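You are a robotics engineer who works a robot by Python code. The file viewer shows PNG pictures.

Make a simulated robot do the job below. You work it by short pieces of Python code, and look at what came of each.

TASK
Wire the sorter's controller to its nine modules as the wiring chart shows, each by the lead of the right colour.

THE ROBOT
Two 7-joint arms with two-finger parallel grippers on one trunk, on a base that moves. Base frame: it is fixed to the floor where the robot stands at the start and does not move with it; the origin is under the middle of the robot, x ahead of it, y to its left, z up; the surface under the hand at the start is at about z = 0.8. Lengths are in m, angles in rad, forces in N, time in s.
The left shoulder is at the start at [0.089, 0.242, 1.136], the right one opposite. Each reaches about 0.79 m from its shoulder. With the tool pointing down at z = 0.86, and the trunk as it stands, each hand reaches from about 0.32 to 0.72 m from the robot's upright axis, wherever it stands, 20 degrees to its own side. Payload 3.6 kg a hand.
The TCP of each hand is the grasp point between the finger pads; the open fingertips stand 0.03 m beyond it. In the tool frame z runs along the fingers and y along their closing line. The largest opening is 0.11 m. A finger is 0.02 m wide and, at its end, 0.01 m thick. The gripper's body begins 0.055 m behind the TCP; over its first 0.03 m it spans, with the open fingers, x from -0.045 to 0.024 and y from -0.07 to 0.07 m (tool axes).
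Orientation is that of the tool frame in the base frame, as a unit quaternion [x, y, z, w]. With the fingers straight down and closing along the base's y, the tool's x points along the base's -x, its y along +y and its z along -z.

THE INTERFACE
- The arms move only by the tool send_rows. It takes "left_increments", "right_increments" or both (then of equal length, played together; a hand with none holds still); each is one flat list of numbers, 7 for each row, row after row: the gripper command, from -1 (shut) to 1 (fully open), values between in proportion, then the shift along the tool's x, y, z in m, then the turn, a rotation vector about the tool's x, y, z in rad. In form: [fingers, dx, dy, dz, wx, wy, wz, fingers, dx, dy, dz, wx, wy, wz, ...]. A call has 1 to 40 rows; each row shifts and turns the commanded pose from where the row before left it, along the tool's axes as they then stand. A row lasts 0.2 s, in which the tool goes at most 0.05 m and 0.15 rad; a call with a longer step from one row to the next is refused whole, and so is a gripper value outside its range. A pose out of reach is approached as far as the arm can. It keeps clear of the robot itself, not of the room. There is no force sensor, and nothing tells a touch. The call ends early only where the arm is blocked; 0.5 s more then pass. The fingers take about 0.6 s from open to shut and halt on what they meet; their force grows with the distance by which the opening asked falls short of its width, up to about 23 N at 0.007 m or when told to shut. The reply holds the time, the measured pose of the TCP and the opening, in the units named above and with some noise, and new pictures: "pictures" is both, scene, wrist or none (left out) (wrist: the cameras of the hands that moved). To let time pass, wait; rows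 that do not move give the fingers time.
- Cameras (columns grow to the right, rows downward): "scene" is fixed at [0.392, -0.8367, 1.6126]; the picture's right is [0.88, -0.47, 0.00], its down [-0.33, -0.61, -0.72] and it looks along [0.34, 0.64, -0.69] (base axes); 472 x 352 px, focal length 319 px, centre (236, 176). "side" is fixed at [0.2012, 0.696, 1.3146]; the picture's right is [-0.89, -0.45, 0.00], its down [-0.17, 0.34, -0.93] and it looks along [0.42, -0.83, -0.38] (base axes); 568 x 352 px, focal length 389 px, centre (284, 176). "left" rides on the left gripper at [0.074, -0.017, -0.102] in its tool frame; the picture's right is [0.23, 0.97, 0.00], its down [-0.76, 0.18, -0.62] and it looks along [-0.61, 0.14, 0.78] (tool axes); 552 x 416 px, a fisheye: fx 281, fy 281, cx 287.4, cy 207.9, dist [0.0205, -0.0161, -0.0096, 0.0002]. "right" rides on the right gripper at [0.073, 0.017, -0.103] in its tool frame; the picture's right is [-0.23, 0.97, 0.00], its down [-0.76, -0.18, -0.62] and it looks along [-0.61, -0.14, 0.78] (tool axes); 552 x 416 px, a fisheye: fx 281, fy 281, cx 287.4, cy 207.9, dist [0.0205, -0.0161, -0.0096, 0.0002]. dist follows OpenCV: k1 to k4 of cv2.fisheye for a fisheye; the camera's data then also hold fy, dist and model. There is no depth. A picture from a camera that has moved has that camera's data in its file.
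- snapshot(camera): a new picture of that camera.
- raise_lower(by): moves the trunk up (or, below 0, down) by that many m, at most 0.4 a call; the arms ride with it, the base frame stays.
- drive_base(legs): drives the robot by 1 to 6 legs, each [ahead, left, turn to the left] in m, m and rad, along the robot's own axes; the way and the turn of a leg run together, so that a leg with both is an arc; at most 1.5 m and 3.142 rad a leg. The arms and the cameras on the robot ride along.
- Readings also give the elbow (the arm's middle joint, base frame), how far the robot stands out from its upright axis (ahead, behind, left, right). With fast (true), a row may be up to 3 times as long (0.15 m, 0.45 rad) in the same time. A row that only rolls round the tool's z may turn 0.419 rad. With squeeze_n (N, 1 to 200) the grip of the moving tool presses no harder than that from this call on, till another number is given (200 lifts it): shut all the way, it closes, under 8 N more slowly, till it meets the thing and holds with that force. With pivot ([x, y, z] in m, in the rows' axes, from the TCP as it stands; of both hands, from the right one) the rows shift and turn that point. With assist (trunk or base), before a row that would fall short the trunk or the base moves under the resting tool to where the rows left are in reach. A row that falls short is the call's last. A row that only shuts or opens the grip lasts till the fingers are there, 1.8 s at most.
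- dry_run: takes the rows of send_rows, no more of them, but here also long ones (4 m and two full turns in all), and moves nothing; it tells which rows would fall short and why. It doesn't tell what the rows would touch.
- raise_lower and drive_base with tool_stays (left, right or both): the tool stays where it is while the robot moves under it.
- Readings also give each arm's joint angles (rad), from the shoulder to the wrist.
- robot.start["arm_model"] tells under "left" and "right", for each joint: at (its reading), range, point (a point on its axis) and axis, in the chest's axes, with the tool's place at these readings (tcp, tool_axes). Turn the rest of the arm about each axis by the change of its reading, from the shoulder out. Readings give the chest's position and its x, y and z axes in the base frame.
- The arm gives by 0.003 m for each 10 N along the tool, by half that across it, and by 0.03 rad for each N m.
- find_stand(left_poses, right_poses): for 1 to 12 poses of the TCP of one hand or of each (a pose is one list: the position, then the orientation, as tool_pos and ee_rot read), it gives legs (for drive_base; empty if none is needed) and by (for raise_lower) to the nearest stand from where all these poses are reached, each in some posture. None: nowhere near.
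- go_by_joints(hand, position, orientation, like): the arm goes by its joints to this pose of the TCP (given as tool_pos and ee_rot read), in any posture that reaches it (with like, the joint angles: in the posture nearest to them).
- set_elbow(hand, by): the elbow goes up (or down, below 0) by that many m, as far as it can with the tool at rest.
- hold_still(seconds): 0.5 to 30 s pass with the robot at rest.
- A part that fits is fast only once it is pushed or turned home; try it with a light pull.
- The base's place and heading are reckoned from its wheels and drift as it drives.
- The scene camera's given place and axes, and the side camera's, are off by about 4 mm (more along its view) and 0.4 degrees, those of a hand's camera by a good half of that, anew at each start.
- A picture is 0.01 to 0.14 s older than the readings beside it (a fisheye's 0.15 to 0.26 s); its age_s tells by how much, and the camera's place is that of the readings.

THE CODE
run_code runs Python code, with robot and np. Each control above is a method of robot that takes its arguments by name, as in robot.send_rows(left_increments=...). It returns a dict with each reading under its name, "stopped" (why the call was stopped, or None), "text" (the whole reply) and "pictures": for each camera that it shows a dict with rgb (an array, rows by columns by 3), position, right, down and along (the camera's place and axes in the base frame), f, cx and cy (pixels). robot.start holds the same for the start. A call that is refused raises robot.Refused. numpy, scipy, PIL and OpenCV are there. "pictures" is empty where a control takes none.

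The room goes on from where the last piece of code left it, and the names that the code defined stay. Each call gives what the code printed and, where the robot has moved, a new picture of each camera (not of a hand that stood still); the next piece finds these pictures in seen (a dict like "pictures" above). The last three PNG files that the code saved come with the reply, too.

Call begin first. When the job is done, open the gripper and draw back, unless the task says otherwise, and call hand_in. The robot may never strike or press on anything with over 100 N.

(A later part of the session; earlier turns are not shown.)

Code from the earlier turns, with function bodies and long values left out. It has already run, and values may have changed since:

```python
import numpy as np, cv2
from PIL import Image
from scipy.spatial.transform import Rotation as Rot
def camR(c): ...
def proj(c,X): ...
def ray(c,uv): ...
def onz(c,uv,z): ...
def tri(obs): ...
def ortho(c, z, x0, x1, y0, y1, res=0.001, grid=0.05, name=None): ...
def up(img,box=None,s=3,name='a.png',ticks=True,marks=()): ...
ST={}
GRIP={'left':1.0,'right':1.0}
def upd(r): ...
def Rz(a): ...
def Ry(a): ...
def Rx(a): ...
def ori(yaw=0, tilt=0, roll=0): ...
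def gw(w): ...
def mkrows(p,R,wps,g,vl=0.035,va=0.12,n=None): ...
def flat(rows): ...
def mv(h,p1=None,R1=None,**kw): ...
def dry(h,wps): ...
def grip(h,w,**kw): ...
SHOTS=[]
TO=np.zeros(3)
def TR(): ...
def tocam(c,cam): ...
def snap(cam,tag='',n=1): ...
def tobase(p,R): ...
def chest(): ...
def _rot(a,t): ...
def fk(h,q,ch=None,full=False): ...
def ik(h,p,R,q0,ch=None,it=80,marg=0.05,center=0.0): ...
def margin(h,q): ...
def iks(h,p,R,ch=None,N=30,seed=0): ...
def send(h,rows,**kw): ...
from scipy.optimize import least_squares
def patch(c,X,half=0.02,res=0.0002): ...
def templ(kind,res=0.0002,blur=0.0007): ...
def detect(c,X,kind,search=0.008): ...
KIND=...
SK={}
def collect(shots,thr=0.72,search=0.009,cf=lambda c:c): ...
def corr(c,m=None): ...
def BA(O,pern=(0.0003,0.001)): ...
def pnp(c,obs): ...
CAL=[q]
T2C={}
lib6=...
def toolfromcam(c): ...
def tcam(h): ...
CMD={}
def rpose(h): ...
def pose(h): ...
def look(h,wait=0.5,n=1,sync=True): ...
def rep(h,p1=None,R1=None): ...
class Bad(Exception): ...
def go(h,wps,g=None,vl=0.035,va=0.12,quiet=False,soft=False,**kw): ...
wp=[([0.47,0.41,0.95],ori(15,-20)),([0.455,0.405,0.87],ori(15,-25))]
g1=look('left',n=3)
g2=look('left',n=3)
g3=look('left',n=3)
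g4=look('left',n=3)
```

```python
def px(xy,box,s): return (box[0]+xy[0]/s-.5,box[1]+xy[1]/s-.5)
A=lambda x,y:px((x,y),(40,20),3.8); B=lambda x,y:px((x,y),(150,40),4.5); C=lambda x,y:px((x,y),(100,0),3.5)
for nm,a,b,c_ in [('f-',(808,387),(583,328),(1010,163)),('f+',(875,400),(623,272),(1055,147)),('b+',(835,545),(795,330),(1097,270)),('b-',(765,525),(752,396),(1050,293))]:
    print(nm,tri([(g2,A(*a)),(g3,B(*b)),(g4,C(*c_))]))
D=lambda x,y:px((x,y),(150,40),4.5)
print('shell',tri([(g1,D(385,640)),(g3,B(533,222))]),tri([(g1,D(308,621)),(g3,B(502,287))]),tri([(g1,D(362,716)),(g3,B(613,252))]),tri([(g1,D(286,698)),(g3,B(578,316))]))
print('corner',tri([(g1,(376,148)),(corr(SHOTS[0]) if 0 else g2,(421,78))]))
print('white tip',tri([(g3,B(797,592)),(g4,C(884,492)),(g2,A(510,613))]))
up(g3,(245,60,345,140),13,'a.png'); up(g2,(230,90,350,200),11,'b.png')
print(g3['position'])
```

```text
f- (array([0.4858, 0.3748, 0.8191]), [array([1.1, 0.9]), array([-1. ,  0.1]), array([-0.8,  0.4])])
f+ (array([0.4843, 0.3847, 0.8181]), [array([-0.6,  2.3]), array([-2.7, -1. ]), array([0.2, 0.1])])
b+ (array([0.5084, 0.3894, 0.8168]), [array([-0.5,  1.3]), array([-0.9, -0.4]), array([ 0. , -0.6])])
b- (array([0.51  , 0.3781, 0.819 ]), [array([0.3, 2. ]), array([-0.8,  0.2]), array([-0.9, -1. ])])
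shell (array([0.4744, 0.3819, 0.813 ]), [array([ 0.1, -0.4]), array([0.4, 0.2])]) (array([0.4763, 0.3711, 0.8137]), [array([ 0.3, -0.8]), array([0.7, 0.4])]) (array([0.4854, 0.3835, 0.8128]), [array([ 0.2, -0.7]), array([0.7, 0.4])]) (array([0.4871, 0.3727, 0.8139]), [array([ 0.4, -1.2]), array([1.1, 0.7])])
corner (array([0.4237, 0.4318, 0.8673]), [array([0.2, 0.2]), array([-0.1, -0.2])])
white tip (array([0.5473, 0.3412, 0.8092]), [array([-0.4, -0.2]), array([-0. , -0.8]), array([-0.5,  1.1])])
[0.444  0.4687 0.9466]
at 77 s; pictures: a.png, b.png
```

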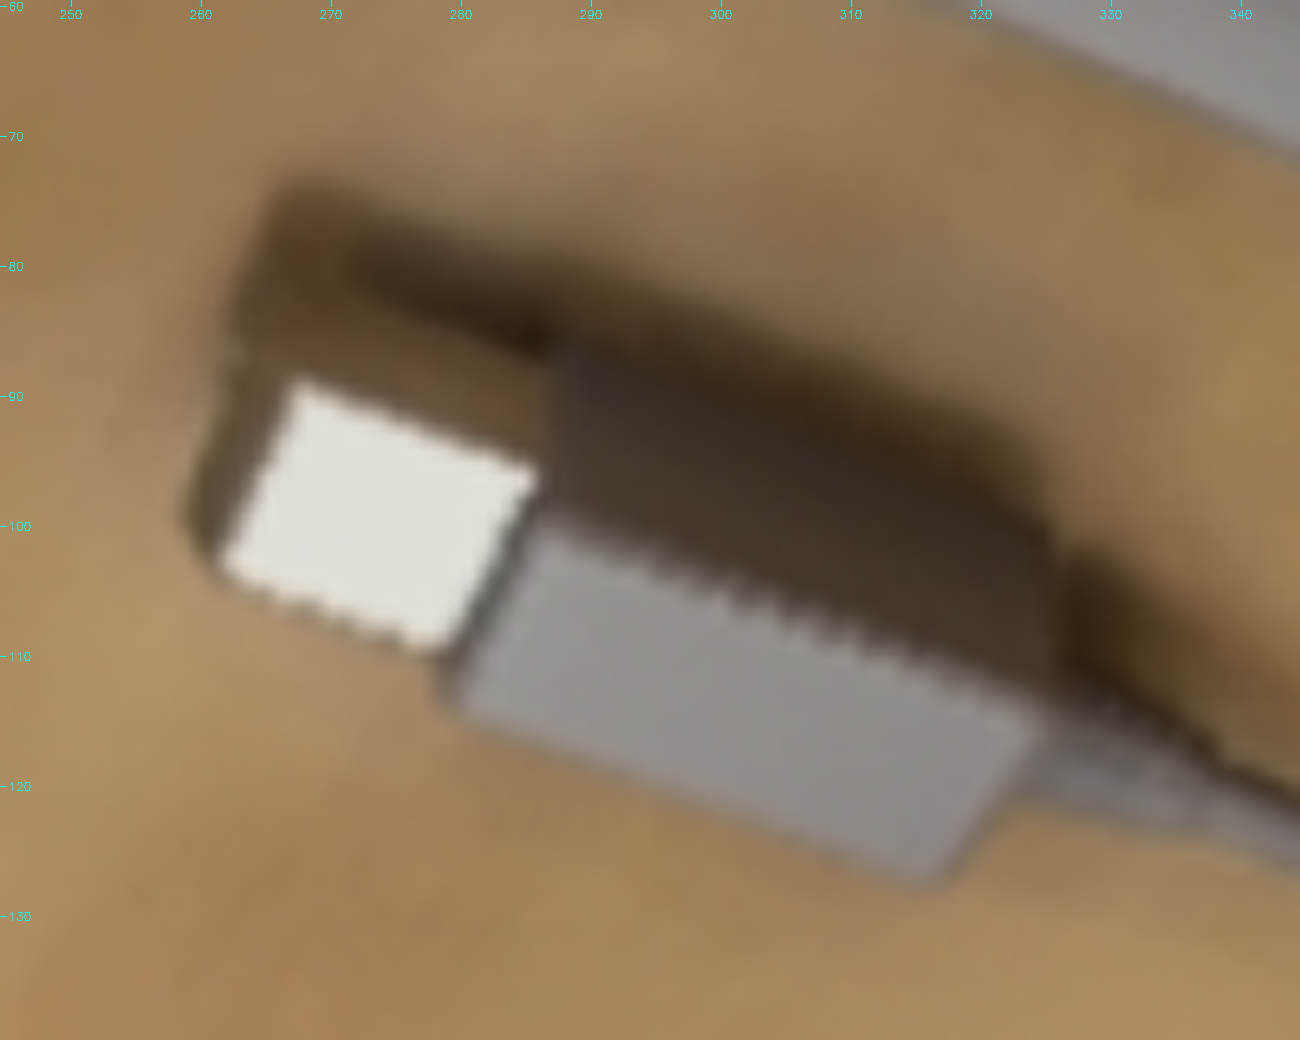

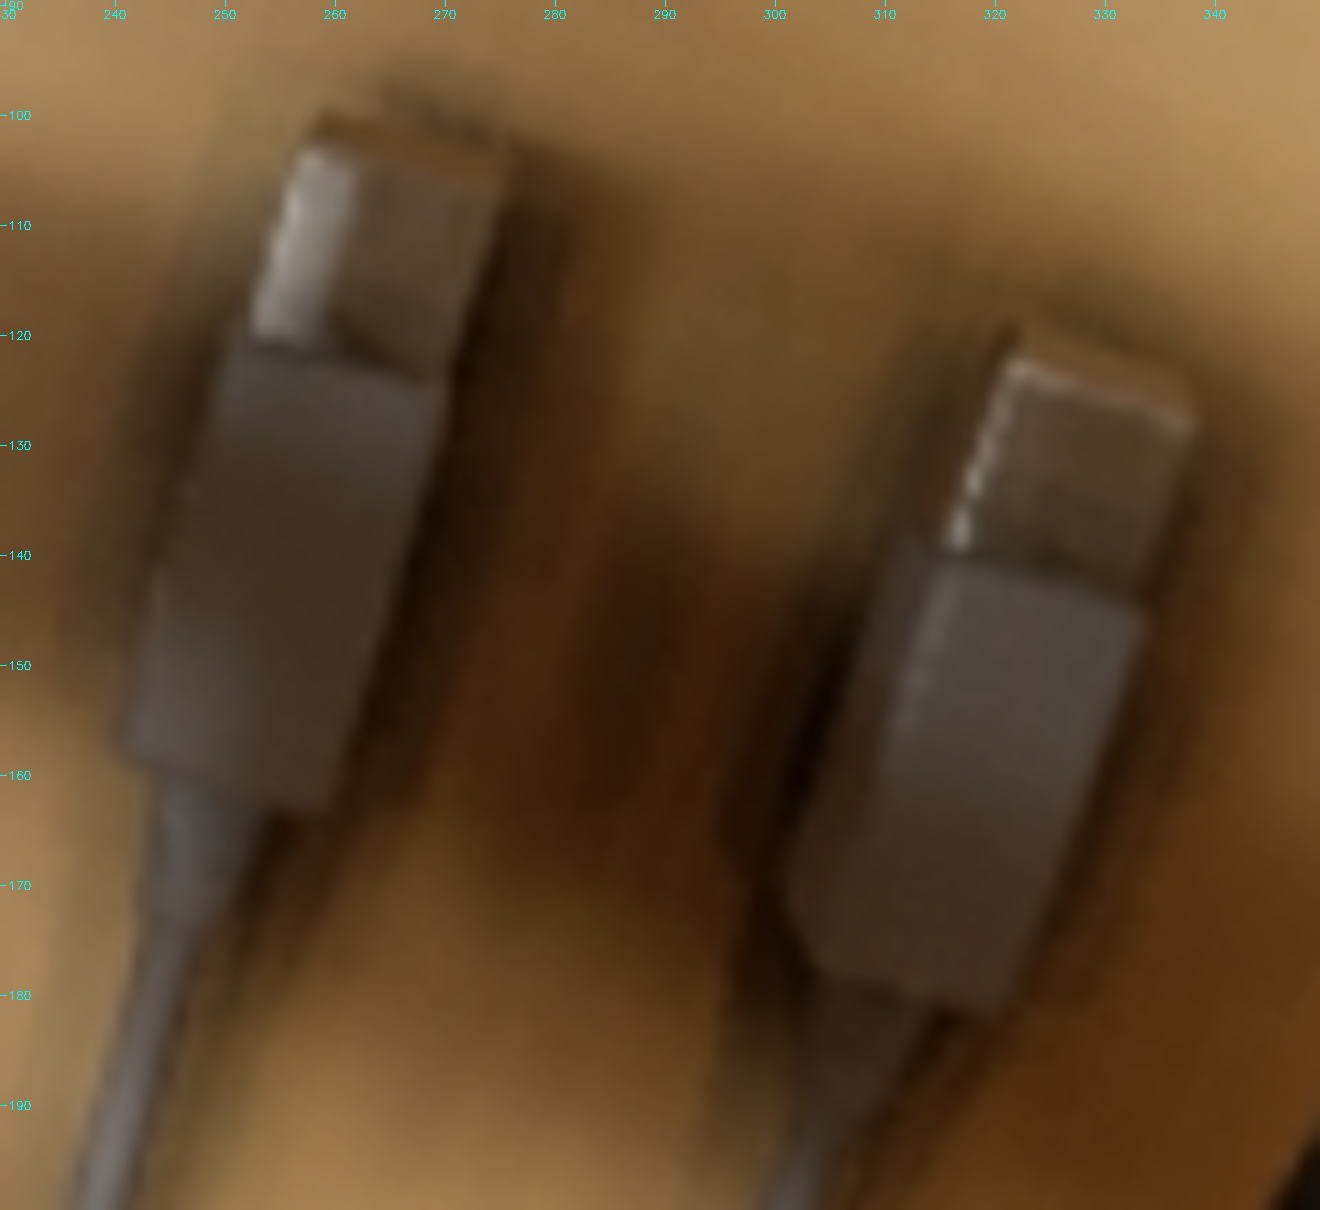

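```python
mv('left',[0.56,0.28,1.0],ori(0,10))
r=upd(robot.drive_base(legs=[[0.03,0,0]])); CMD.clear(); print(r['robot x, y, heading'],r['stands out'])
lib7=r'''
def locate(shots,search=0.006,thr=0.75):
    # rigid xy-yaw-z shift of the board in the present frame
    O=[]
    for c in shots:
        for k,X in SK.items():
            uv,s,Xn=detect(c,X,KIND[k],search)
            if s>thr: O.append((c,k,uv))
    cen=np.array([0.78,0.03,0.838])
    def tf(x,X): return Rz(np.degrees(x[3]))@(X-cen)+cen+x[:3]
    s=least_squares(lambda x:np.concatenate([proj(c,tf(x,SK[k]))-uv for c,k,uv in O]),np.zeros(4),x_scale=0.001,loss='soft_l1',f_scale=0.4)
    print('n',len(O),'shift mm',np.round(s.x[:3]*1000,2),'yaw deg %.2f'%np.degrees(s.x[3]),'rms %.2f'%np.sqrt((s.fun**2).mean()))
    return {k:tf(s.x,X) for k,X in SK.items()}
'''
open('lib7.py','w').write(lib7); exec(lib7)
mv('left',[0.70,0.17,0.96],ori(0,25)); a=look('left'); mv('left',[0.56,0.28,1.0],ori(0,10))
mv('right',[0.70,-0.08,0.96],ori(0,25)); b=look('right'); mv('right',[0.56,-0.2,1.0],ori(0,15))
locate([a]);locate([b]); SK=locate([a,b])
```

```text
left p=[0.5597 0.2803 0.9991] w=0.1100 q=[ 2.33  0.96 -2.05  2.15  2.14 -1.58  1.6 ] err mm=[-0.3  0.3 -0.9] deg=[-0.1  0.3  0.4]
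[0.1422, -0.0004, -0.281] [0.493, 0.315, 0.554, 0.545]
left p=[0.6993 0.1691 0.9604] w=0.1100 q=[ 2.09  0.55 -1.98  1.84  1.72 -1.35  1.75] err mm=[-0.7 -0.9  0.4] deg=[-0.3  0.3 -0.3]
left p=[0.5586 0.2789 1.0016] w=0.1100 q=[ 2.36  1.01 -2.05  2.28  2.13 -1.6   1.68] err mm=[-1.4 -1.1  1.6] deg=[-0.2 -0.3 -0. ]
right p=[ 0.7003 -0.0819  0.9593] w=0.1101 q=[ 2.15  0.48 -2.07  1.82 -2.11  1.27 -2.09] err mm=[ 0.3 -1.9 -0.7] deg=[-0.1  0.1 -0.2]
right p=[ 0.5584 -0.1998  0.9998] w=0.1101 q=[ 2.46  1.   -2.17  2.33 -1.99  1.48 -2.31] err mm=[-1.6  0.2 -0.2] deg=[0.2 0.1 0.3]
n 15 shift mm [0.95 0.68 1.13] yaw deg 0.07 rms 0.11
n 13 shift mm [ 1.18 -0.14 -0.14] yaw deg -0.03 rms 0.06
n 28 shift mm [1.39 0.01 0.09] yaw deg -0.04 rms 0.39
at 87 s; pictures: scene, right, left, side
```

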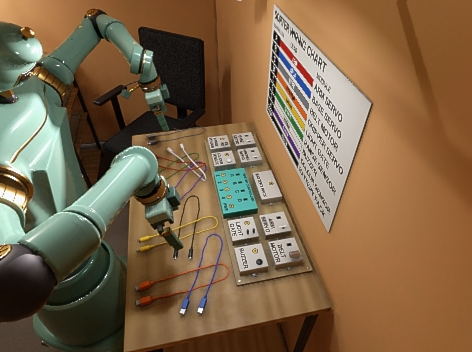

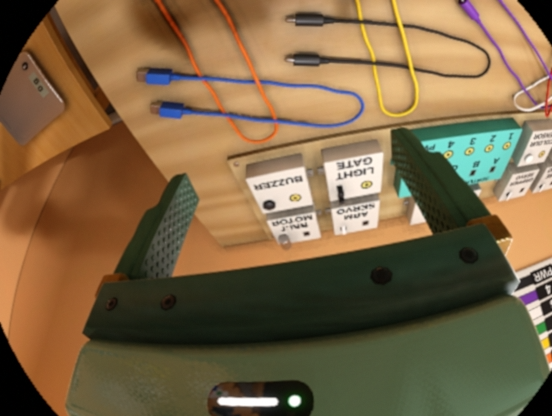

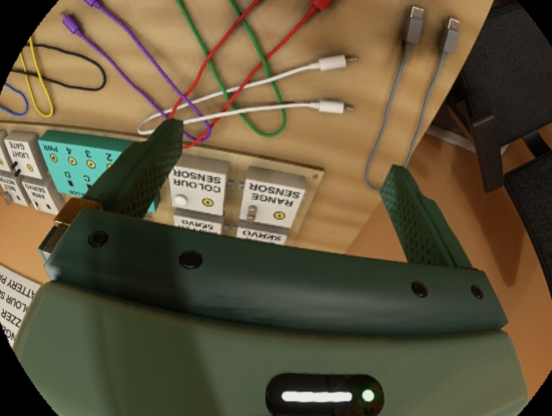

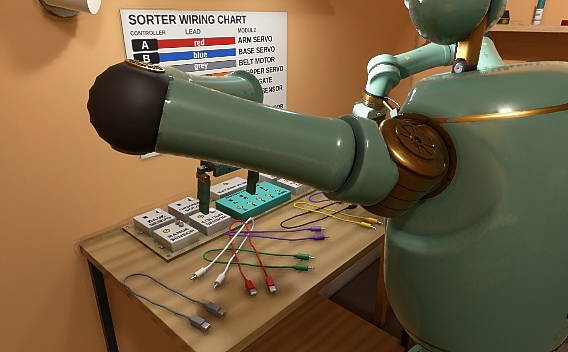

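```python
LEAN=35
TIPG=np.array([0.006,0,0.024])
def tipR(lean=LEAN,s=0.0255): return np.array([s*np.sin(np.radians(lean)),0,0.03+s*np.cos(np.radians(lean))])
def handposes(giver,tip,Q=np.eye(3)):
    RG=Q@ori(-90 if giver=='left' else 90,90); RR=Q@ori(0,LEAN)
    return (tip-RG@TIPG,RG),(tip-RR@tipR(),RR)
def track(h,wps,q0=None,p0=None):
    q=np.array(ST[h+'_joint angles']) if q0 is None else q0; p,R=fk(h,q); mm=9; worst=0
    for p1,R1 in wps:
        w=Rot.from_matrix(R.T@R1).as_rotvec(); n=int(max(1,np.linalg.norm(p1-p)/0.04,np.linalg.norm(w)/0.15))+1
        for i in range(1,n+1):
            q,e=ik(h,p+(np.array(p1)-p)*i/n,R@Rot.from_rotvec(w*i/n).as_matrix(),q,it=40,center=0.15); worst=max(worst,e); mm=min(mm,margin(h,q))
        p,R=np.array(p1),R1
    return q,worst,mm
for g,rv in(('left','right'),('right','left')):
    s=1 if g=='left' else -1
    for psi,phi in[(0,0),(20,0),(0,25),(20,25),(35,15)]:
        Q=Rz(s*psi)@Rx(s*phi)
        G,Rr=handposes(g,np.array([0.58,0.04,0.97]),Q)
        qg,eg,mg=track(g,[G]); qr,er,mr=track(rv,[Rr])
        print(g,psi,phi,'zG',G[1][:,2].round(2),'G',qg.round(2),round(eg,4),round(mg,2),'elb',fk(g,qg,full=True)[2][3].round(2),'R',qr.round(2),round(er,4),round(mr,2))
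```

```text
left 0 0 zG [ 0. -1. -0.] G [ 0.56  0.44 -0.47  1.93  2.2  -1.18 -0.72] 0.0 0.08 elb [0.35 0.4  0.88] R [ 2.35  0.14 -1.9   2.15 -2.24  1.56 -1.56] 0.0 0.15
left 20 0 zG [ 0.34 -0.94 -0.  ] G [ 0.99  0.89 -1.26  2.19  0.55 -0.02  0.47] 0.0283 0.05 elb [0.39 0.5  0.99] R [ 2.28  0.31 -1.88  2.24 -2.3   1.39 -1.83] 0.0 0.15
left 0 25 zG [ 0.   -0.91 -0.42] G [ 1.06  0.71 -0.93  2.03  1.99 -1.05 -0.31] 0.0 0.15 elb [0.43 0.46 0.98] R [ 2.14  0.48 -1.83  2.37 -2.55  1.37 -1.29] 0.0 0.11
left 20 25 zG [ 0.31 -0.85 -0.42] G [ 1.16  0.82 -1.15  2.28  1.26 -0.78  0.39] 0.0 0.07 elb [0.42 0.49 1.01] R [ 1.98  0.66 -1.7   2.32 -2.34  1.12 -1.8 ] 0.0 0.15
left 35 15 zG [ 0.55 -0.79 -0.26] G [ 0.97  0.8  -1.15  2.41  0.51 -0.81  0.97] 0.0368 0.05 elb [0.4  0.48 0.97] R [ 2.07  0.62 -1.77  2.24 -2.14  1.05 -2.17] 0.0 0.17
right 0 0 zG [ 0.  1. -0.] G [ 1.69  0.78 -2.01  1.92 -2.38 -0.66 -2.31] 0.0 0.06 elb [ 0.46 -0.4   1.1 ] R [ 2.22  0.19 -1.8   2.16  1.83 -1.74  2.54] 0.0 0.19
right 20 0 zG [ 0.34  0.94 -0.  ] G [ 1.    0.87 -1.27  2.18 -2.58  0.02 -2.7 ] 0.0355 0.05 elb [ 0.39 -0.42  0.99] R [ 2.    0.37 -1.63  2.25  1.68 -1.74  2.13] 0.0 0.18
right 0 25 zG [ 0.    0.91 -0.42] G [ 1.3   0.79 -1.23  2.06 -1.57  0.77 -2.95] 0.1917 0.05 elb [ 0.44 -0.4   1.03] R [ 1.76  0.52 -1.48  2.38  1.46 -1.75  2.56] 0.0 0.12
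right 20 25 zG [ 0.31  0.85 -0.42] G [ 1.73  0.84 -1.79  2.27 -2.49  0.39 -2.53] 0.0 0.05 elb [ 0.45 -0.42  1.12] R [ 1.64  0.67 -1.35  2.33  1.49 -1.44  1.91] 0.0 0.17
right 35 15 zG [ 0.55  0.79 -0.26] G [ 0.72  0.66 -0.87  2.4  -2.81  0.93 -2.95] 0.0475 0.05 elb [ 0.37 -0.38  0.92] R [ 1.69  0.63 -1.36  2.25  1.63 -1.44  1.55] 0.0 0.2
at 87 s; pictures: none, as the robot has not moved
```

```python
QH={'left':np.array(ST['left_joint angles']),'right':np.array(ST['right_joint angles'])}
import itertools,time
t0=time.time(); res={}
for g,rv in(('left','right'),('right','left')):
    s=1 if g=='left' else -1; out=[]
    for psi,phi,th in itertools.product((-30,-15,0,15),(30,45,60,75,90),(-20,0,20,40)):
        Q=Rz(s*psi)@Rx(s*phi)@Ry(-th)
        G,Rr=handposes(g,np.array([0.60,0.04,0.98]),Q)
        qg,eg,mg=track(g,[G],QH[g])
        if eg>0.002: continue
        qr,er,mr=track(rv,[Rr],QH[rv])
        if er>0.002: continue
        sc_=min(margin(g,qg),margin(rv,qr),abs(qg[5])-0.4,abs(qr[5])-0.4)
        out.append((round(sc_,2),psi,phi,th,qg.round(2),qr.round(2),fk(g,qg,full=True)[2][3].round(2),fk(rv,qr,full=True)[2][3].round(2)))
    out.sort(key=lambda o:-o[0]); print(g,len(out))
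    for o in out[:10]: print(o)
print(time.time()-t0)
```

```text
left 28
(0.44, 0, 30, -20, array([ 1.16,  0.65, -0.94,  1.95,  2.02, -1.18,  0.13]), array([ 1.97,  0.62, -1.62,  2.07, -1.96,  1.19, -1.88]), array([0.45, 0.45, 1.  ]), array([ 0.49, -0.36,  1.19]))
(0.43, 15, 45, -20, array([ 1.44,  0.66, -1.19,  2.08,  1.73, -1.25,  0.75]), array([ 1.7 ,  0.74, -1.45,  1.97, -1.62,  1.02, -2.43]), array([0.48, 0.45, 1.06]), array([ 0.47, -0.39,  1.12]))
(0.39, 15, 60, -20, array([ 1.64,  0.53, -1.31,  1.97,  1.92, -1.51,  0.91]), array([ 1.38,  0.79, -1.2 ,  1.94, -1.48,  0.95, -2.62]), array([0.51, 0.41, 1.11]), array([ 0.45, -0.41,  1.05]))
(0.37, 0, 45, -20, array([ 1.39,  0.6 , -1.1 ,  1.93,  2.01, -1.38,  0.38]), array([ 1.77,  0.78, -1.53,  2.14, -1.95,  0.93, -1.86]), array([0.48, 0.44, 1.05]), array([ 0.46, -0.4 ,  1.14]))
(0.37, 15, 30, -20, array([ 1.25,  0.76, -1.11,  2.14,  1.6 , -0.92,  0.53]), array([ 1.92,  0.61, -1.59,  1.96, -1.75,  1.18, -2.32]), array([0.44, 0.48, 1.02]), array([ 0.49, -0.36,  1.18]))
(0.36, -15, 30, -20, array([ 1.12,  0.49, -0.79,  1.74,  2.29, -1.59, -0.02]), array([ 2.03,  0.57, -1.67,  2.15, -2.15,  1.27, -1.48]), array([0.46, 0.41, 0.98]), array([ 0.49, -0.35,  1.2 ]))
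(0.31, -30, 30, -20, array([ 1.2 ,  0.37, -0.81,  1.5 ,  2.55, -1.9 , -0.12]), array([ 2.12,  0.48, -1.75,  2.19, -2.27,  1.37, -1.11]), array([0.49, 0.37, 0.99]), array([ 0.49, -0.32,  1.23]))
(0.28, 0, 90, -20, array([ 1.93,  0.21, -1.58,  1.63,  2.36, -1.93,  0.83]), array([ 0.59,  0.66, -0.61,  2.04, -1.46,  0.69, -2.72]), array([0.53, 0.31, 1.19]), array([ 0.34, -0.38,  0.91]))
(0.25, -30, 30, 0, array([ 1.19,  0.37, -0.8 ,  1.51,  2.55, -1.9 , -0.46]), array([ 2.37,  0.18, -1.97,  2.26, -2.48,  1.55, -0.71]), array([0.49, 0.37, 0.99]), array([ 0.48, -0.23,  1.3 ]))
(0.24, 15, 30, 0, array([ 1.24,  0.76, -1.11,  2.15,  1.59, -0.92,  0.19]), array([ 1.94,  0.69, -1.67,  2.28, -2.35,  1.09, -1.73]), array([0.44, 0.48, 1.02]), array([ 0.48, -0.38,  1.18]))
right 3
(0.13, 15, 45, -20, array([ 1.98,  0.67, -1.82,  2.07, -1.73,  0.71, -2.87]), array([ 1.46,  0.71, -1.15,  1.98,  2.01, -1.26,  1.38]), array([ 0.48, -0.38,  1.18]), array([0.47, 0.46, 1.07]))
(np.float64(-0.17), 15, 30, -20, array([ 2.02,  0.74, -2.02,  2.13, -1.75,  0.23, -2.7 ]), array([ 1.69,  0.61, -1.31,  1.97,  2.  , -1.44,  1.58]), array([ 0.46, -0.4 ,  1.18]), array([0.5 , 0.43, 1.12]))
(np.float64(-0.36), 15, 30, 0, array([ 2.2 ,  0.66, -2.23,  2.14, -2.22,  0.04, -2.4 ]), array([ 1.61,  0.68, -1.31,  2.29,  1.46, -1.39,  1.95]), array([ 0.47, -0.38,  1.23]), array([0.48, 0.45, 1.1 ]))
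94.32681107521057
at 87 s; pictures: none, as the robot has not moved
```

```python
def handposes(giver,tip,Q=np.eye(3),flip=False,tipg=None,lean=LEAN):
    RG=Q@ori(-90 if giver=='left' else 90,90); RR=Q@ori(0,lean); tg=TIPG.copy()
    if flip: RG=RG@Rz(180); tg=tg*np.array([-1,1,1])
    if tipg is not None: tg=tipg
    return (tip-RG@tg,RG),(tip-RR@tipR(lean),RR)
for psi,phi,th in[(15,45,-20),(0,45,-20),(10,45,-30),(15,60,-20)]:
    Q=Rz(-psi)@Rx(-phi)@Ry(-th); G,Rr=handposes('right',np.array([0.60,0.04,0.98]),Q,True)
    q0=QH['right'].copy(); q0[6]+=np.pi
    qg,eg,mg=track('right',[G],q0); qr,er,mr=track('left',[Rr],QH['left']); print(psi,phi,th,qg.round(2),round(eg,4),qr.round(2),round(er,4))
# look at the inner grey plug from above the pick pose
tip=np.array([0.4755,0.3765,0.8098]); az=np.degrees(np.arctan2(0.3798-0.3838,0.485-0.509)); print(az)
RG=ori(az+180,0); print(RG[:,0])
grip('left',0.035)
mv('left',tip-RG@TIPG+[0,0,0.04],RG); c=look('left',n=2)
def plugbox(tip,Rp,kind='u'):
    # Rp columns: axis toward the tip, wide direction, third
    E=[]
    def box(s0,s1,w,t):
        P_=[tip+Rp@np.array([-s,a*w/2,b*t/2]) for s in(s0,s1) for a,b in((1,1),(1,-1),(-1,-1),(-1,1))]
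        for i in range(4): E.extend([(P_[i],P_[(i+1)%4]),(P_[4+i],P_[4+(i+1)%4]),(P_[i],P_[4+i])])
    box(0,0.0125,0.011,0.007); box(0.0125,0.0375,0.0115,0.016)
    return E
def draw(c,E,box=None,s=8,name='a.png',half=55,marks=()):
    if box is None:
        m=proj(c,np.mean([e[0] for e in E],0)); box=(int(max(0,m[0]-half)),int(max(0,m[1]-half)),int(m[0]+half),int(m[1]+half))
    im=up(c,box,s,None,marks=marks); raw=im.copy()
    for a,b in E:
        u=(proj(c,np.array([a,b]))-np.array(box[:2])+.5)*s
        cv2.line(im,tuple(int(x) for x in u[0]),tuple(int(x) for x in u[1]),(0,255,255),1,cv2.LINE_AA)
    im=cv2.addWeighted(im,0.6,raw,0.4,0)
    if name: Image.fromarray(im).save(name)
    return im
draw(c,plugbox(tip,RG),name='a.png')
```

```text
15 45 -20 [ 1.72  0.69 -1.51  2.07 -1.92  0.97  0.18] 0.0 [ 1.46  0.71 -1.15  1.98  2.01 -1.26  1.38] 0.0
0 45 -20 [ 1.65  0.65 -1.43  1.92 -1.65  1.09 -0.34] 0.0 [ 1.53  0.77 -1.26  2.15  1.69 -1.15  1.81] 0.0
10 45 -30 [ 1.69  0.68 -1.48  2.02 -1.81  1.    0.17] 0.0 [ 1.45  0.64 -1.11  1.86  2.16 -1.41  1.38] 0.0
15 60 -20 [ 1.87  0.54 -1.58  1.96 -1.88  1.24  0.13] 0.0 [ 1.16  0.72 -0.91  1.95  2.08 -1.17  1.16] 0.0
-170.53767779197452
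[-0.9864 -0.1644  0.    ]
left p=[0.4791 0.3781 0.8735] w=0.0353 q=[ 2.1   1.45 -2.2   2.38  1.85 -1.59  1.59] err mm=[-2.3  0.7 -0.3] deg=[-0.  -0.4  0.1]
at 90 s; pictures: scene, left, side, a.png
```

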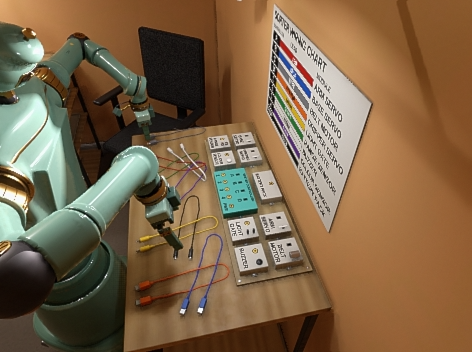

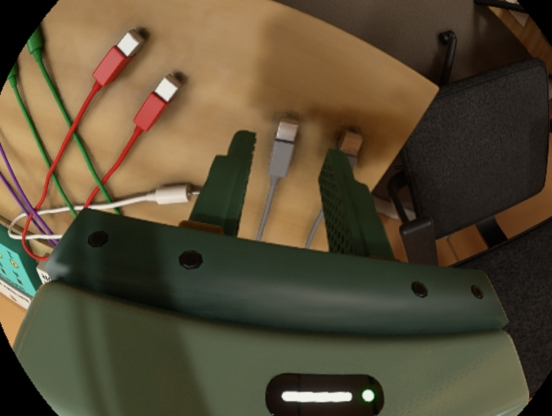

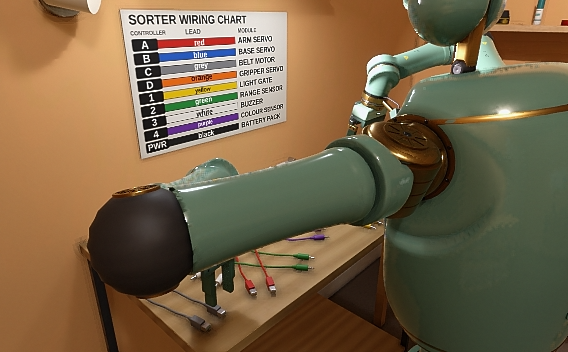

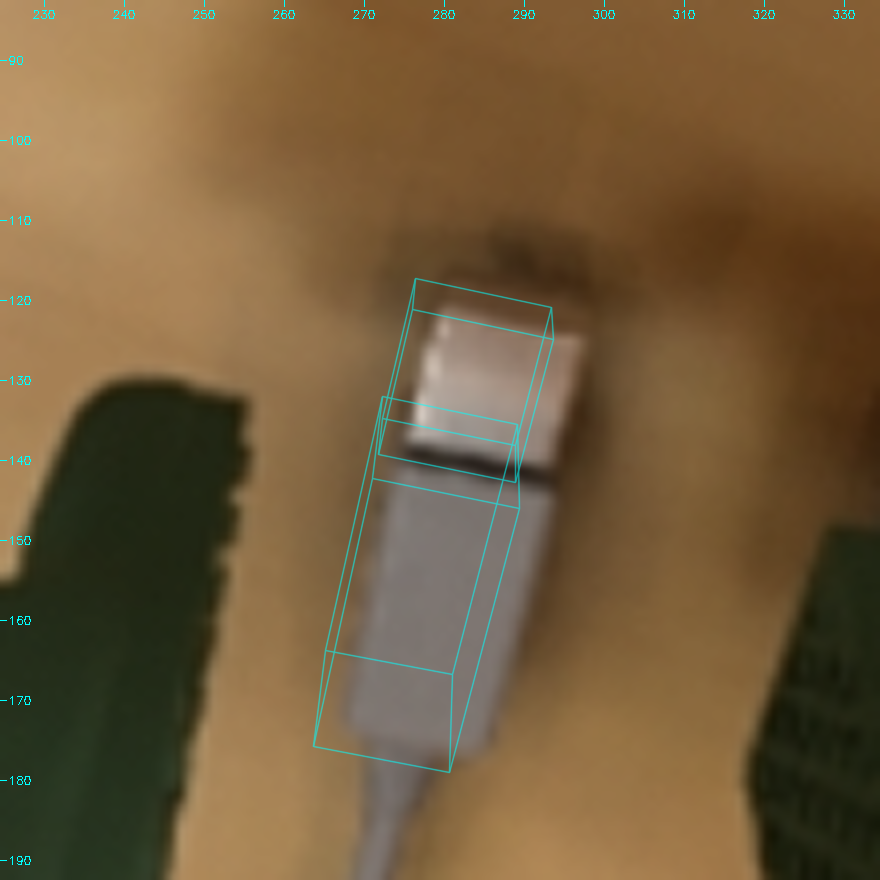

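```python
t1=onz(c,(288.5,122.7),0.8133); t2=onz(c,(276.5,175.3),0.8177); print(t1,t2,np.linalg.norm((t1-t2)[:2]))
tip=np.r_[t1[:2],0.8098]; az=np.degrees(np.arctan2(*(t1-t2)[[1,0]])); RG=ori(az+180,0); print(az)
grip('left',0.028)
mv('left',tip-RG@TIPG+[0,0,0.012],RG); c=look('left'); draw(c,plugbox(tip,RG),name='a.png')
mv('left',tip-RG@TIPG,RG,vl=0.01); c=look('left'); print(c['tp']-(tip-RG@TIPG)); draw(c,plugbox(tip,RG),name='b.png')
```

```text
[0.4744 0.3784 0.8133] [0.5099 0.3847 0.8177] 0.036043603268532995
-169.99594850341427
left p=[0.481  0.3773 0.8447] w=0.0285 q=[ 2.02  1.4  -2.22  2.34  1.74 -1.49  1.58] err mm=[ 0.7 -2.1 -1.1] deg=[0.3 0.4 0.2]
left p=[0.4799 0.3792 0.8336] w=0.0285 q=[ 1.98  1.4  -2.23  2.32  1.69 -1.44  1.56] err mm=[-0.4 -0.3 -0.2] deg=[-0.1 -0.1 -0.2]
[ 0.0001 -0.0005 -0.0003]
at 93 s; pictures: scene, left, side, a.png, b.png
```

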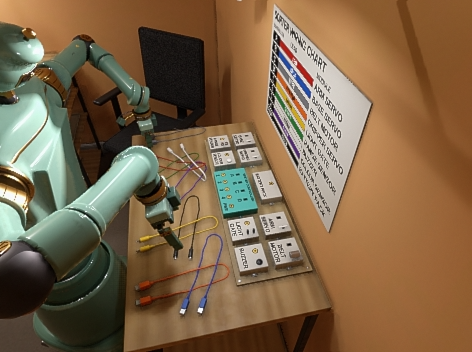

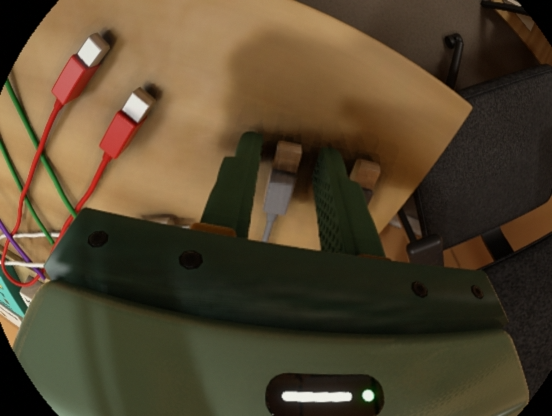

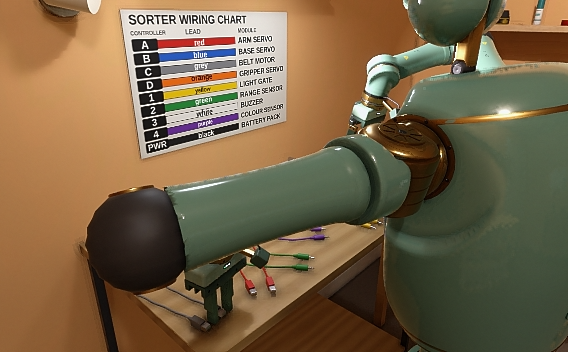

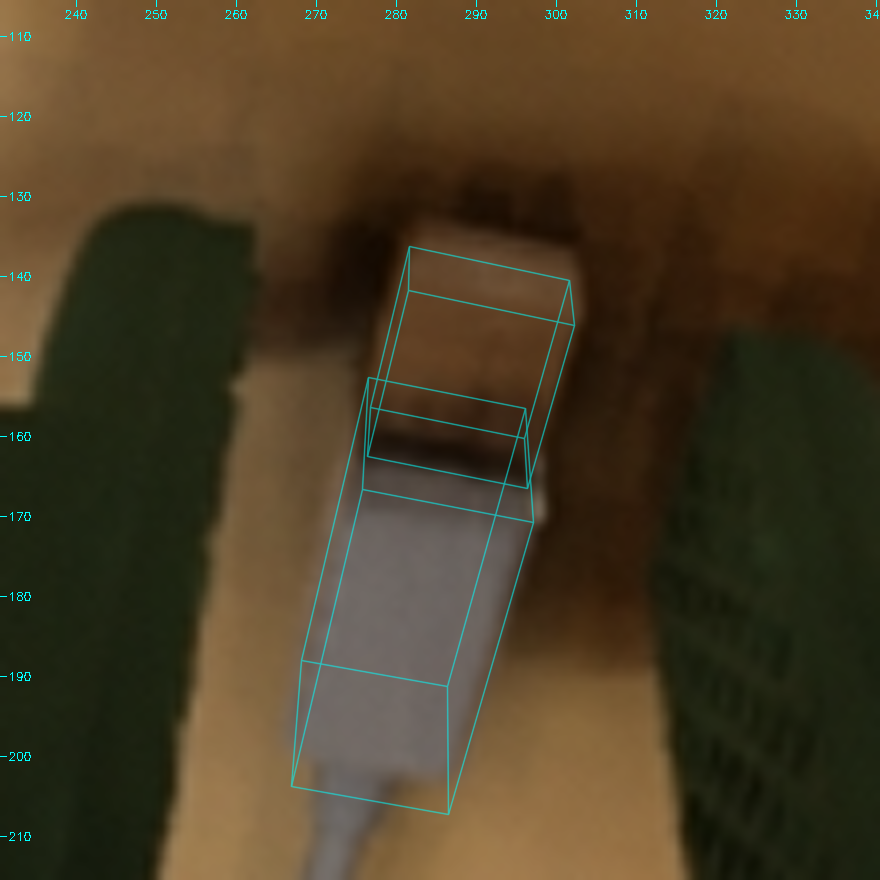

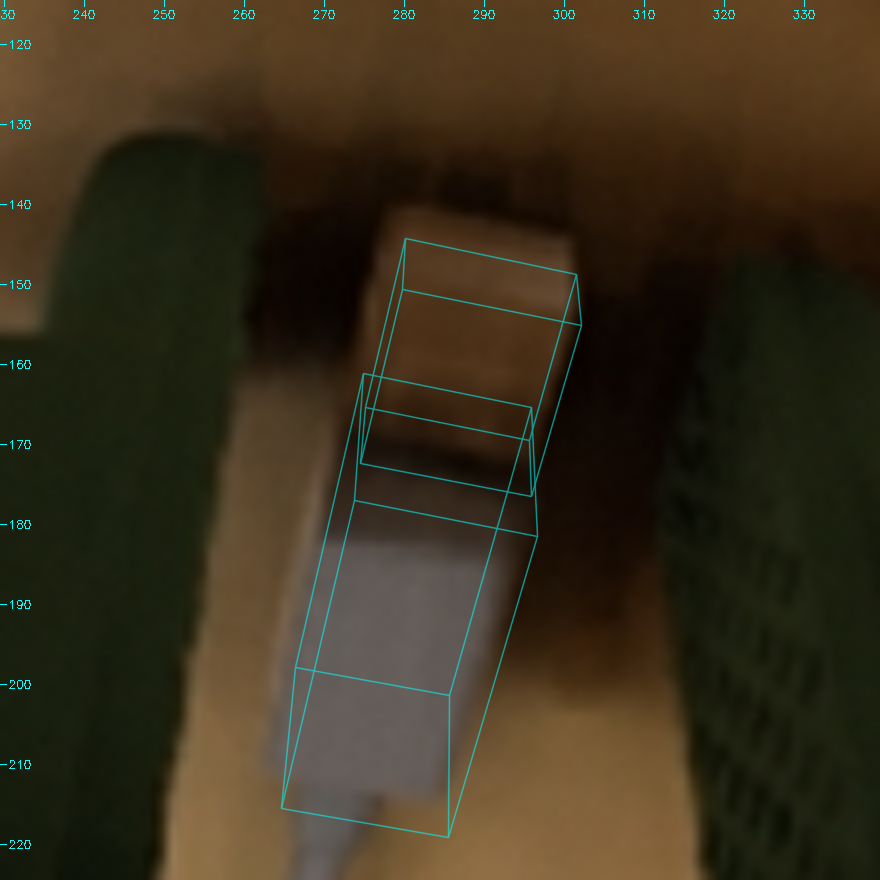

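```python
s3=[corr(x) for x in SHOTS[-3:]]
print(tri(list(zip(s3,[(276.7,175.5),(275.7,201.6),(273.3,213.0)]))))
print(tri(list(zip(s3,[(284.0,142.0),(285.3,165.8),(283.2,173.8)]))))
up(s3[2],(220,110,350,240),8,'a.png')
```

```text
(array([0.5154, 0.3858, 0.809 ]), [array([-1.2, -0.2]), array([0.2, 0.3]), array([ 1.2, -0.2])])
(array([0.4912, 0.3817, 0.8059]), [array([-0.7,  0.2]), array([-0.1, -0.8]), array([1. , 0.6])])
at 93 s; pictures: a.png
```

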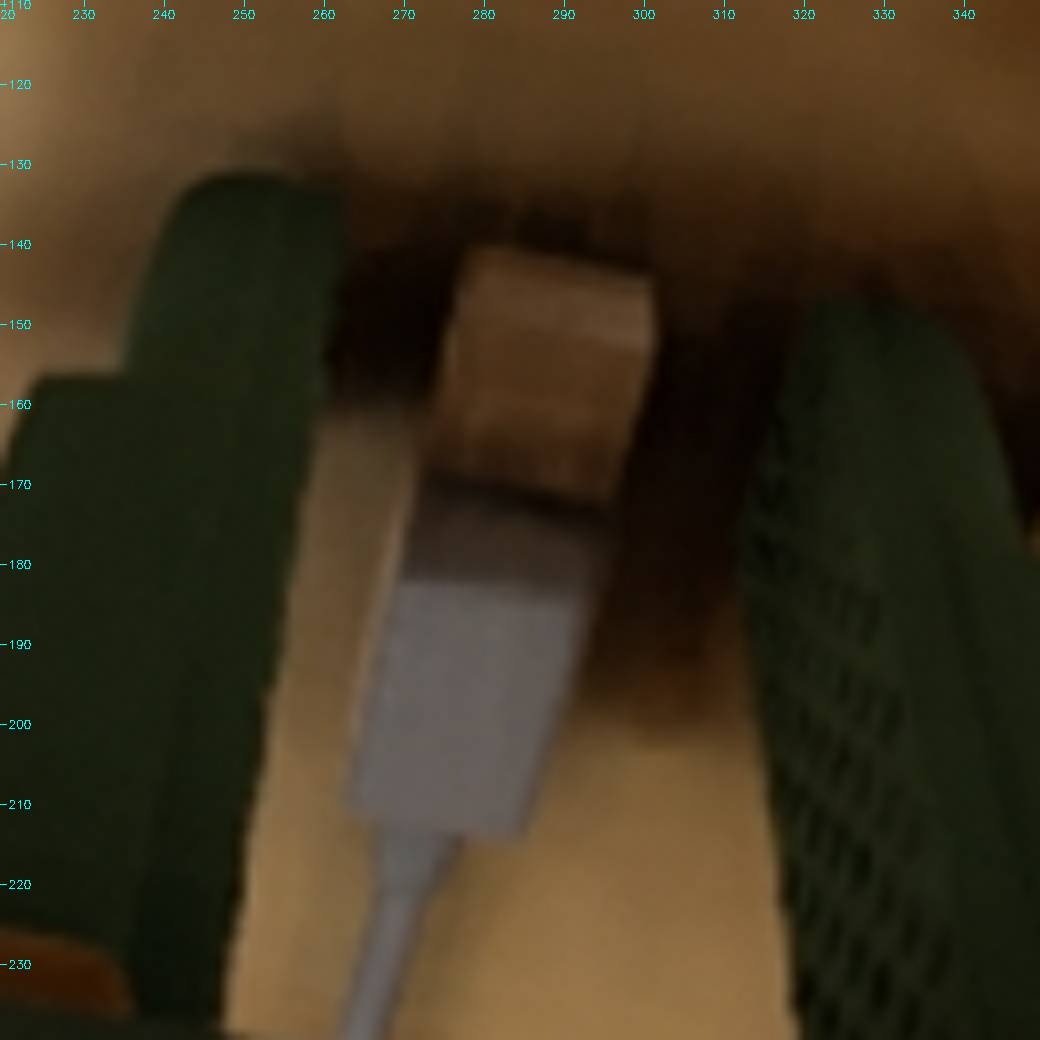

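```python
p0,R0_=pose('left')
for k in range(1,5):
    tgt=p0+[0,0,-0.0015*k]; mv('left',tgt,RG,quiet=True); c=look('left',sync=False); d=c['tp']-tgt; print(k,c['tp'],np.round(d*1000,2),ST['left_tool_pos'])
    if d[2]>0.0012: break
up(c,(220,110,350,240),8,'a.png')
```

```text
1 [0.4819 0.3774 0.832 ] [ 1.43 -1.54  0.04] [0.5667, 0.232, 0.8309]
2 [0.4804 0.3784 0.8306] [-0.01 -0.6   0.16] [0.5645, 0.2339, 0.832]
3 [0.4807 0.3783 0.8301] [ 0.32 -0.65  1.18] [0.5649, 0.2337, 0.8315]
4 [0.4808 0.3783 0.8302] [ 0.41 -0.68  2.7 ] [0.5649, 0.2336, 0.8315]
at 96 s; pictures: scene, left, side, a.png
```

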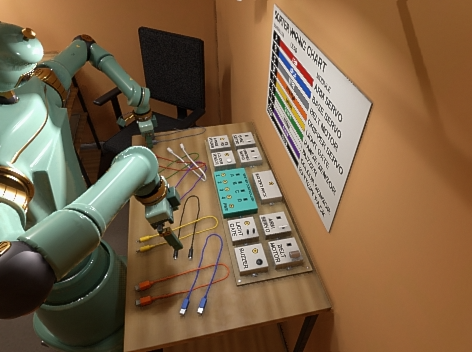

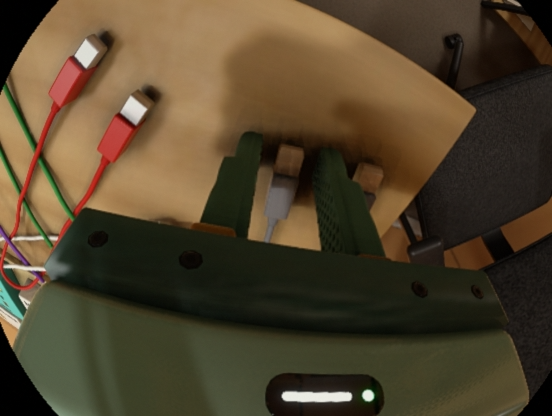

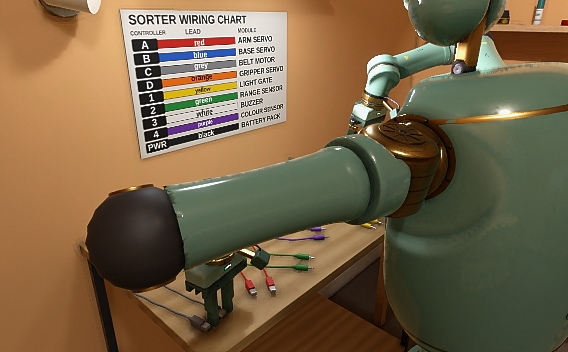

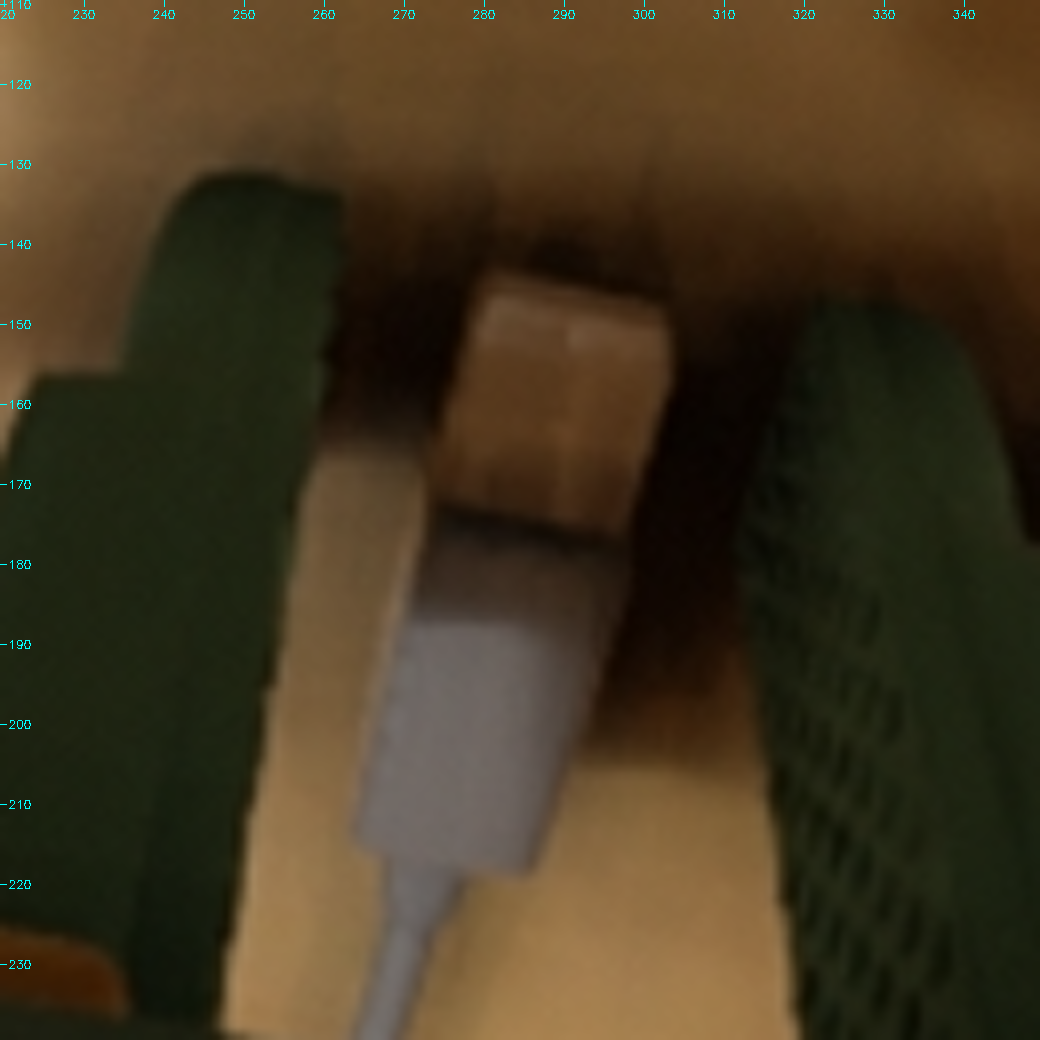

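```python
mv('left',p0+[0,0,-0.002],RG); c=look('left',sync=False); print(c['tp'])
def track_pt(c0,c1,X,half=0.02):
    a,n=patch(c0,X,half,0.0002); b,n2=patch(c1,X,half+0.005,0.0002)
    m=cv2.matchTemplate(b,a,cv2.TM_CCOEFF_NORMED); _,s,_,l=cv2.minMaxLoc(m); k=(m.shape[0]-1)/2
    return np.array([-(l[1]-k),-(l[0]-k)])*0.2,round(s,2)
ss=[corr(x) for x in SHOTS[-8:]]
for x in ss: print(x['tp'],track_pt(ss[2],x,np.array([0.495,0.292,0.812]),0.018))
```

```text
left p=[0.4812 0.379  0.8302] w=0.0283 q=[ 1.97  1.39 -2.23  2.32  1.68 -1.43  1.56] err mm=[ 0.8  0.1 -1.3] deg=[-0.1 -0.  -0.2]
[0.4807 0.3786 0.8311]
[0.4793 0.3796 0.8748] (array([1.2, 1.4]), 0.97)
[0.4803 0.378  0.8446] (array([-0.2,  1.4]), 0.99)
[0.4804 0.379  0.8335] (array([-0., -0.]), 1.0)
[0.4819 0.3774 0.832 ] (array([ 1.4, -0.6]), 1.0)
[0.4804 0.3784 0.8306] (array([0.2, 0.2]), 1.0)
[0.4807 0.3783 0.8301] (array([0.2, 0.2]), 1.0)
[0.4808 0.3783 0.8302] (array([0.2, 0.2]), 1.0)
[0.4807 0.3786 0.8311] (array([0.4, 0.2]), 1.0)
at 98 s; pictures: scene, side
```

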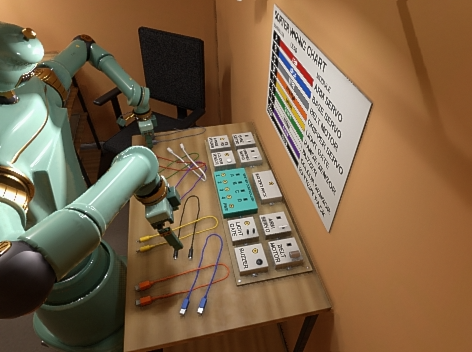

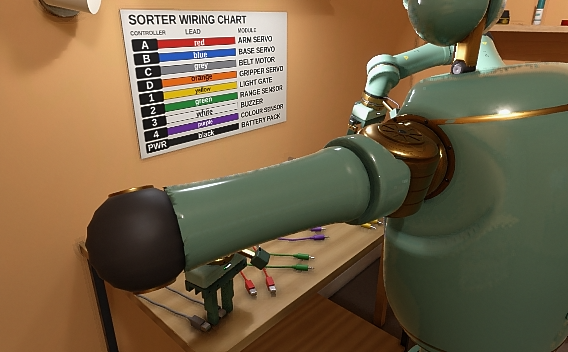

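```python
_look=look
def look(h,wait=0.5,n=1,sync=False): return _look(h,wait,n,sync)
grip('left',0); print(ST['left_width']); c=look('left'); 
p,R=pose('left'); mv('left',p+[0,0,0.03],vl=0.01); mv('left',p+[0.04,-0.04,0.10],vl=0.02); c=look('left',n=2)
tc=dict(tcam('left'),rgb=c['rgb'])
draw(tc,plugbox(np.array([0.006,0,0.0233]),np.eye(3)),name='a.png')
```

```text
0.0119
left p=[0.4811 0.3787 0.8616] w=0.0119 q=[ 2.04  1.43 -2.18  2.35  1.81 -1.55  1.57] err mm=[ 0.6 -0.3  0.1] deg=[-0.1  0.1 -0.2]
left p=[0.5217 0.3396 0.9292] w=0.0119 q=[ 2.17  1.24 -2.06  2.29  2.1  -1.68  1.71] err mm=[ 1.2  0.6 -2.3] deg=[-0.1  0.1 -0.2]
at 102 s; pictures: scene, left, side, a.png
```

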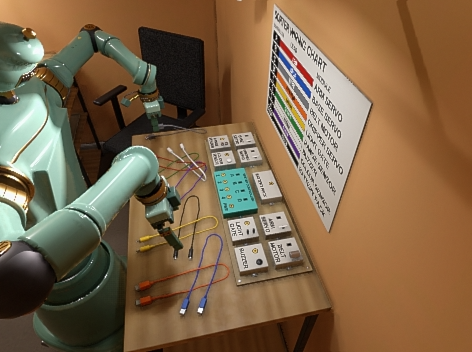

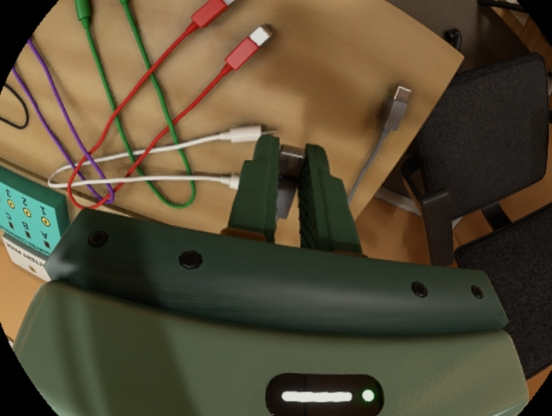

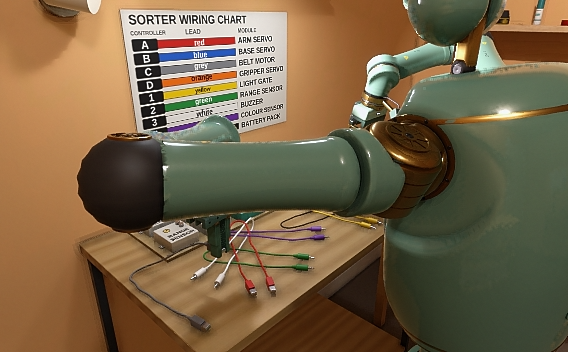

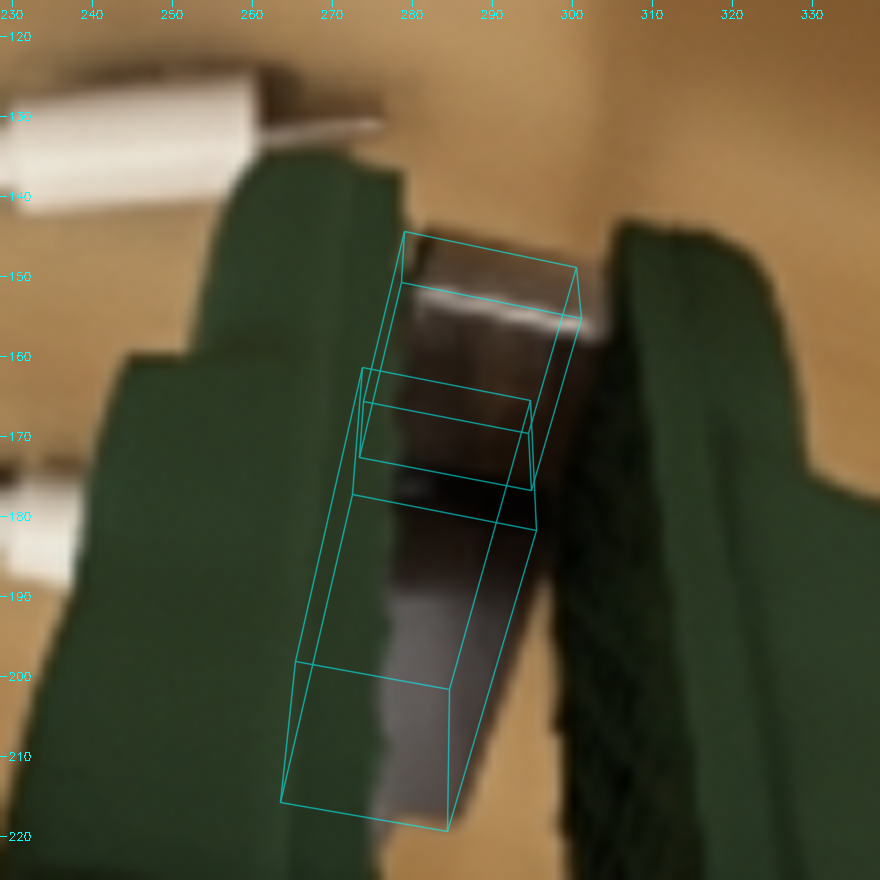

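```python
TIPG=np.array([0.006,0,0.0233])
QL=Rz(15)@Rx(45)@Ry(20)
HT=np.array([0.60,0.13,0.96])
G,Rr=handposes('left',HT,QL)
print(G[0],G[1][:,2],G[1][:,0],Rr[0],Rr[1][:,2])
print(dry('left',[G]))
pre=(Rr[0]-Rr[1][:,2]*0.03+Rr[1][:,0]*0.05,Rr[1])
print(pre[0],dry('right',[pre,Rr]))
go('left',[G],vl=0.025,va=0.08)
grip('right',0.04)
go('right',[(pre[0]+[-0.03,-0.05,0.0],pre[1])])
cr=look('right',n=2); cl=look('left',n=2)
Rp=G[1]; draw(cr,plugbox(HT,Rp),name='a.png',half=90,s=5)
```

```text
[0.5987 0.1426 0.9805] [ 0.183  -0.683  -0.7071] [-0.5023  0.5533 -0.6645] [0.6106 0.0941 0.9974] [ 0.0732  0.7267 -0.683 ]
every row is in reach
[0.5594 0.0686 1.0088] every row is in reach
left p=[0.5994 0.1423 0.9808] w=0.0119 q=[ 1.77  0.99 -1.63  2.14  1.93 -0.86  0.34] err mm=[ 0.7 -0.3  0.3] deg=[-0.2 -0.2 -0.4]
right p=[0.5285 0.0196 1.0101] w=0.0406 q=[ 2.01  0.77 -1.81  2.29 -1.68  0.68 -1.98] err mm=[-0.9  0.9  1.3] deg=[-0.  -0.3  0.1]
at 110 s; pictures: scene, right, left, side, a.png
```

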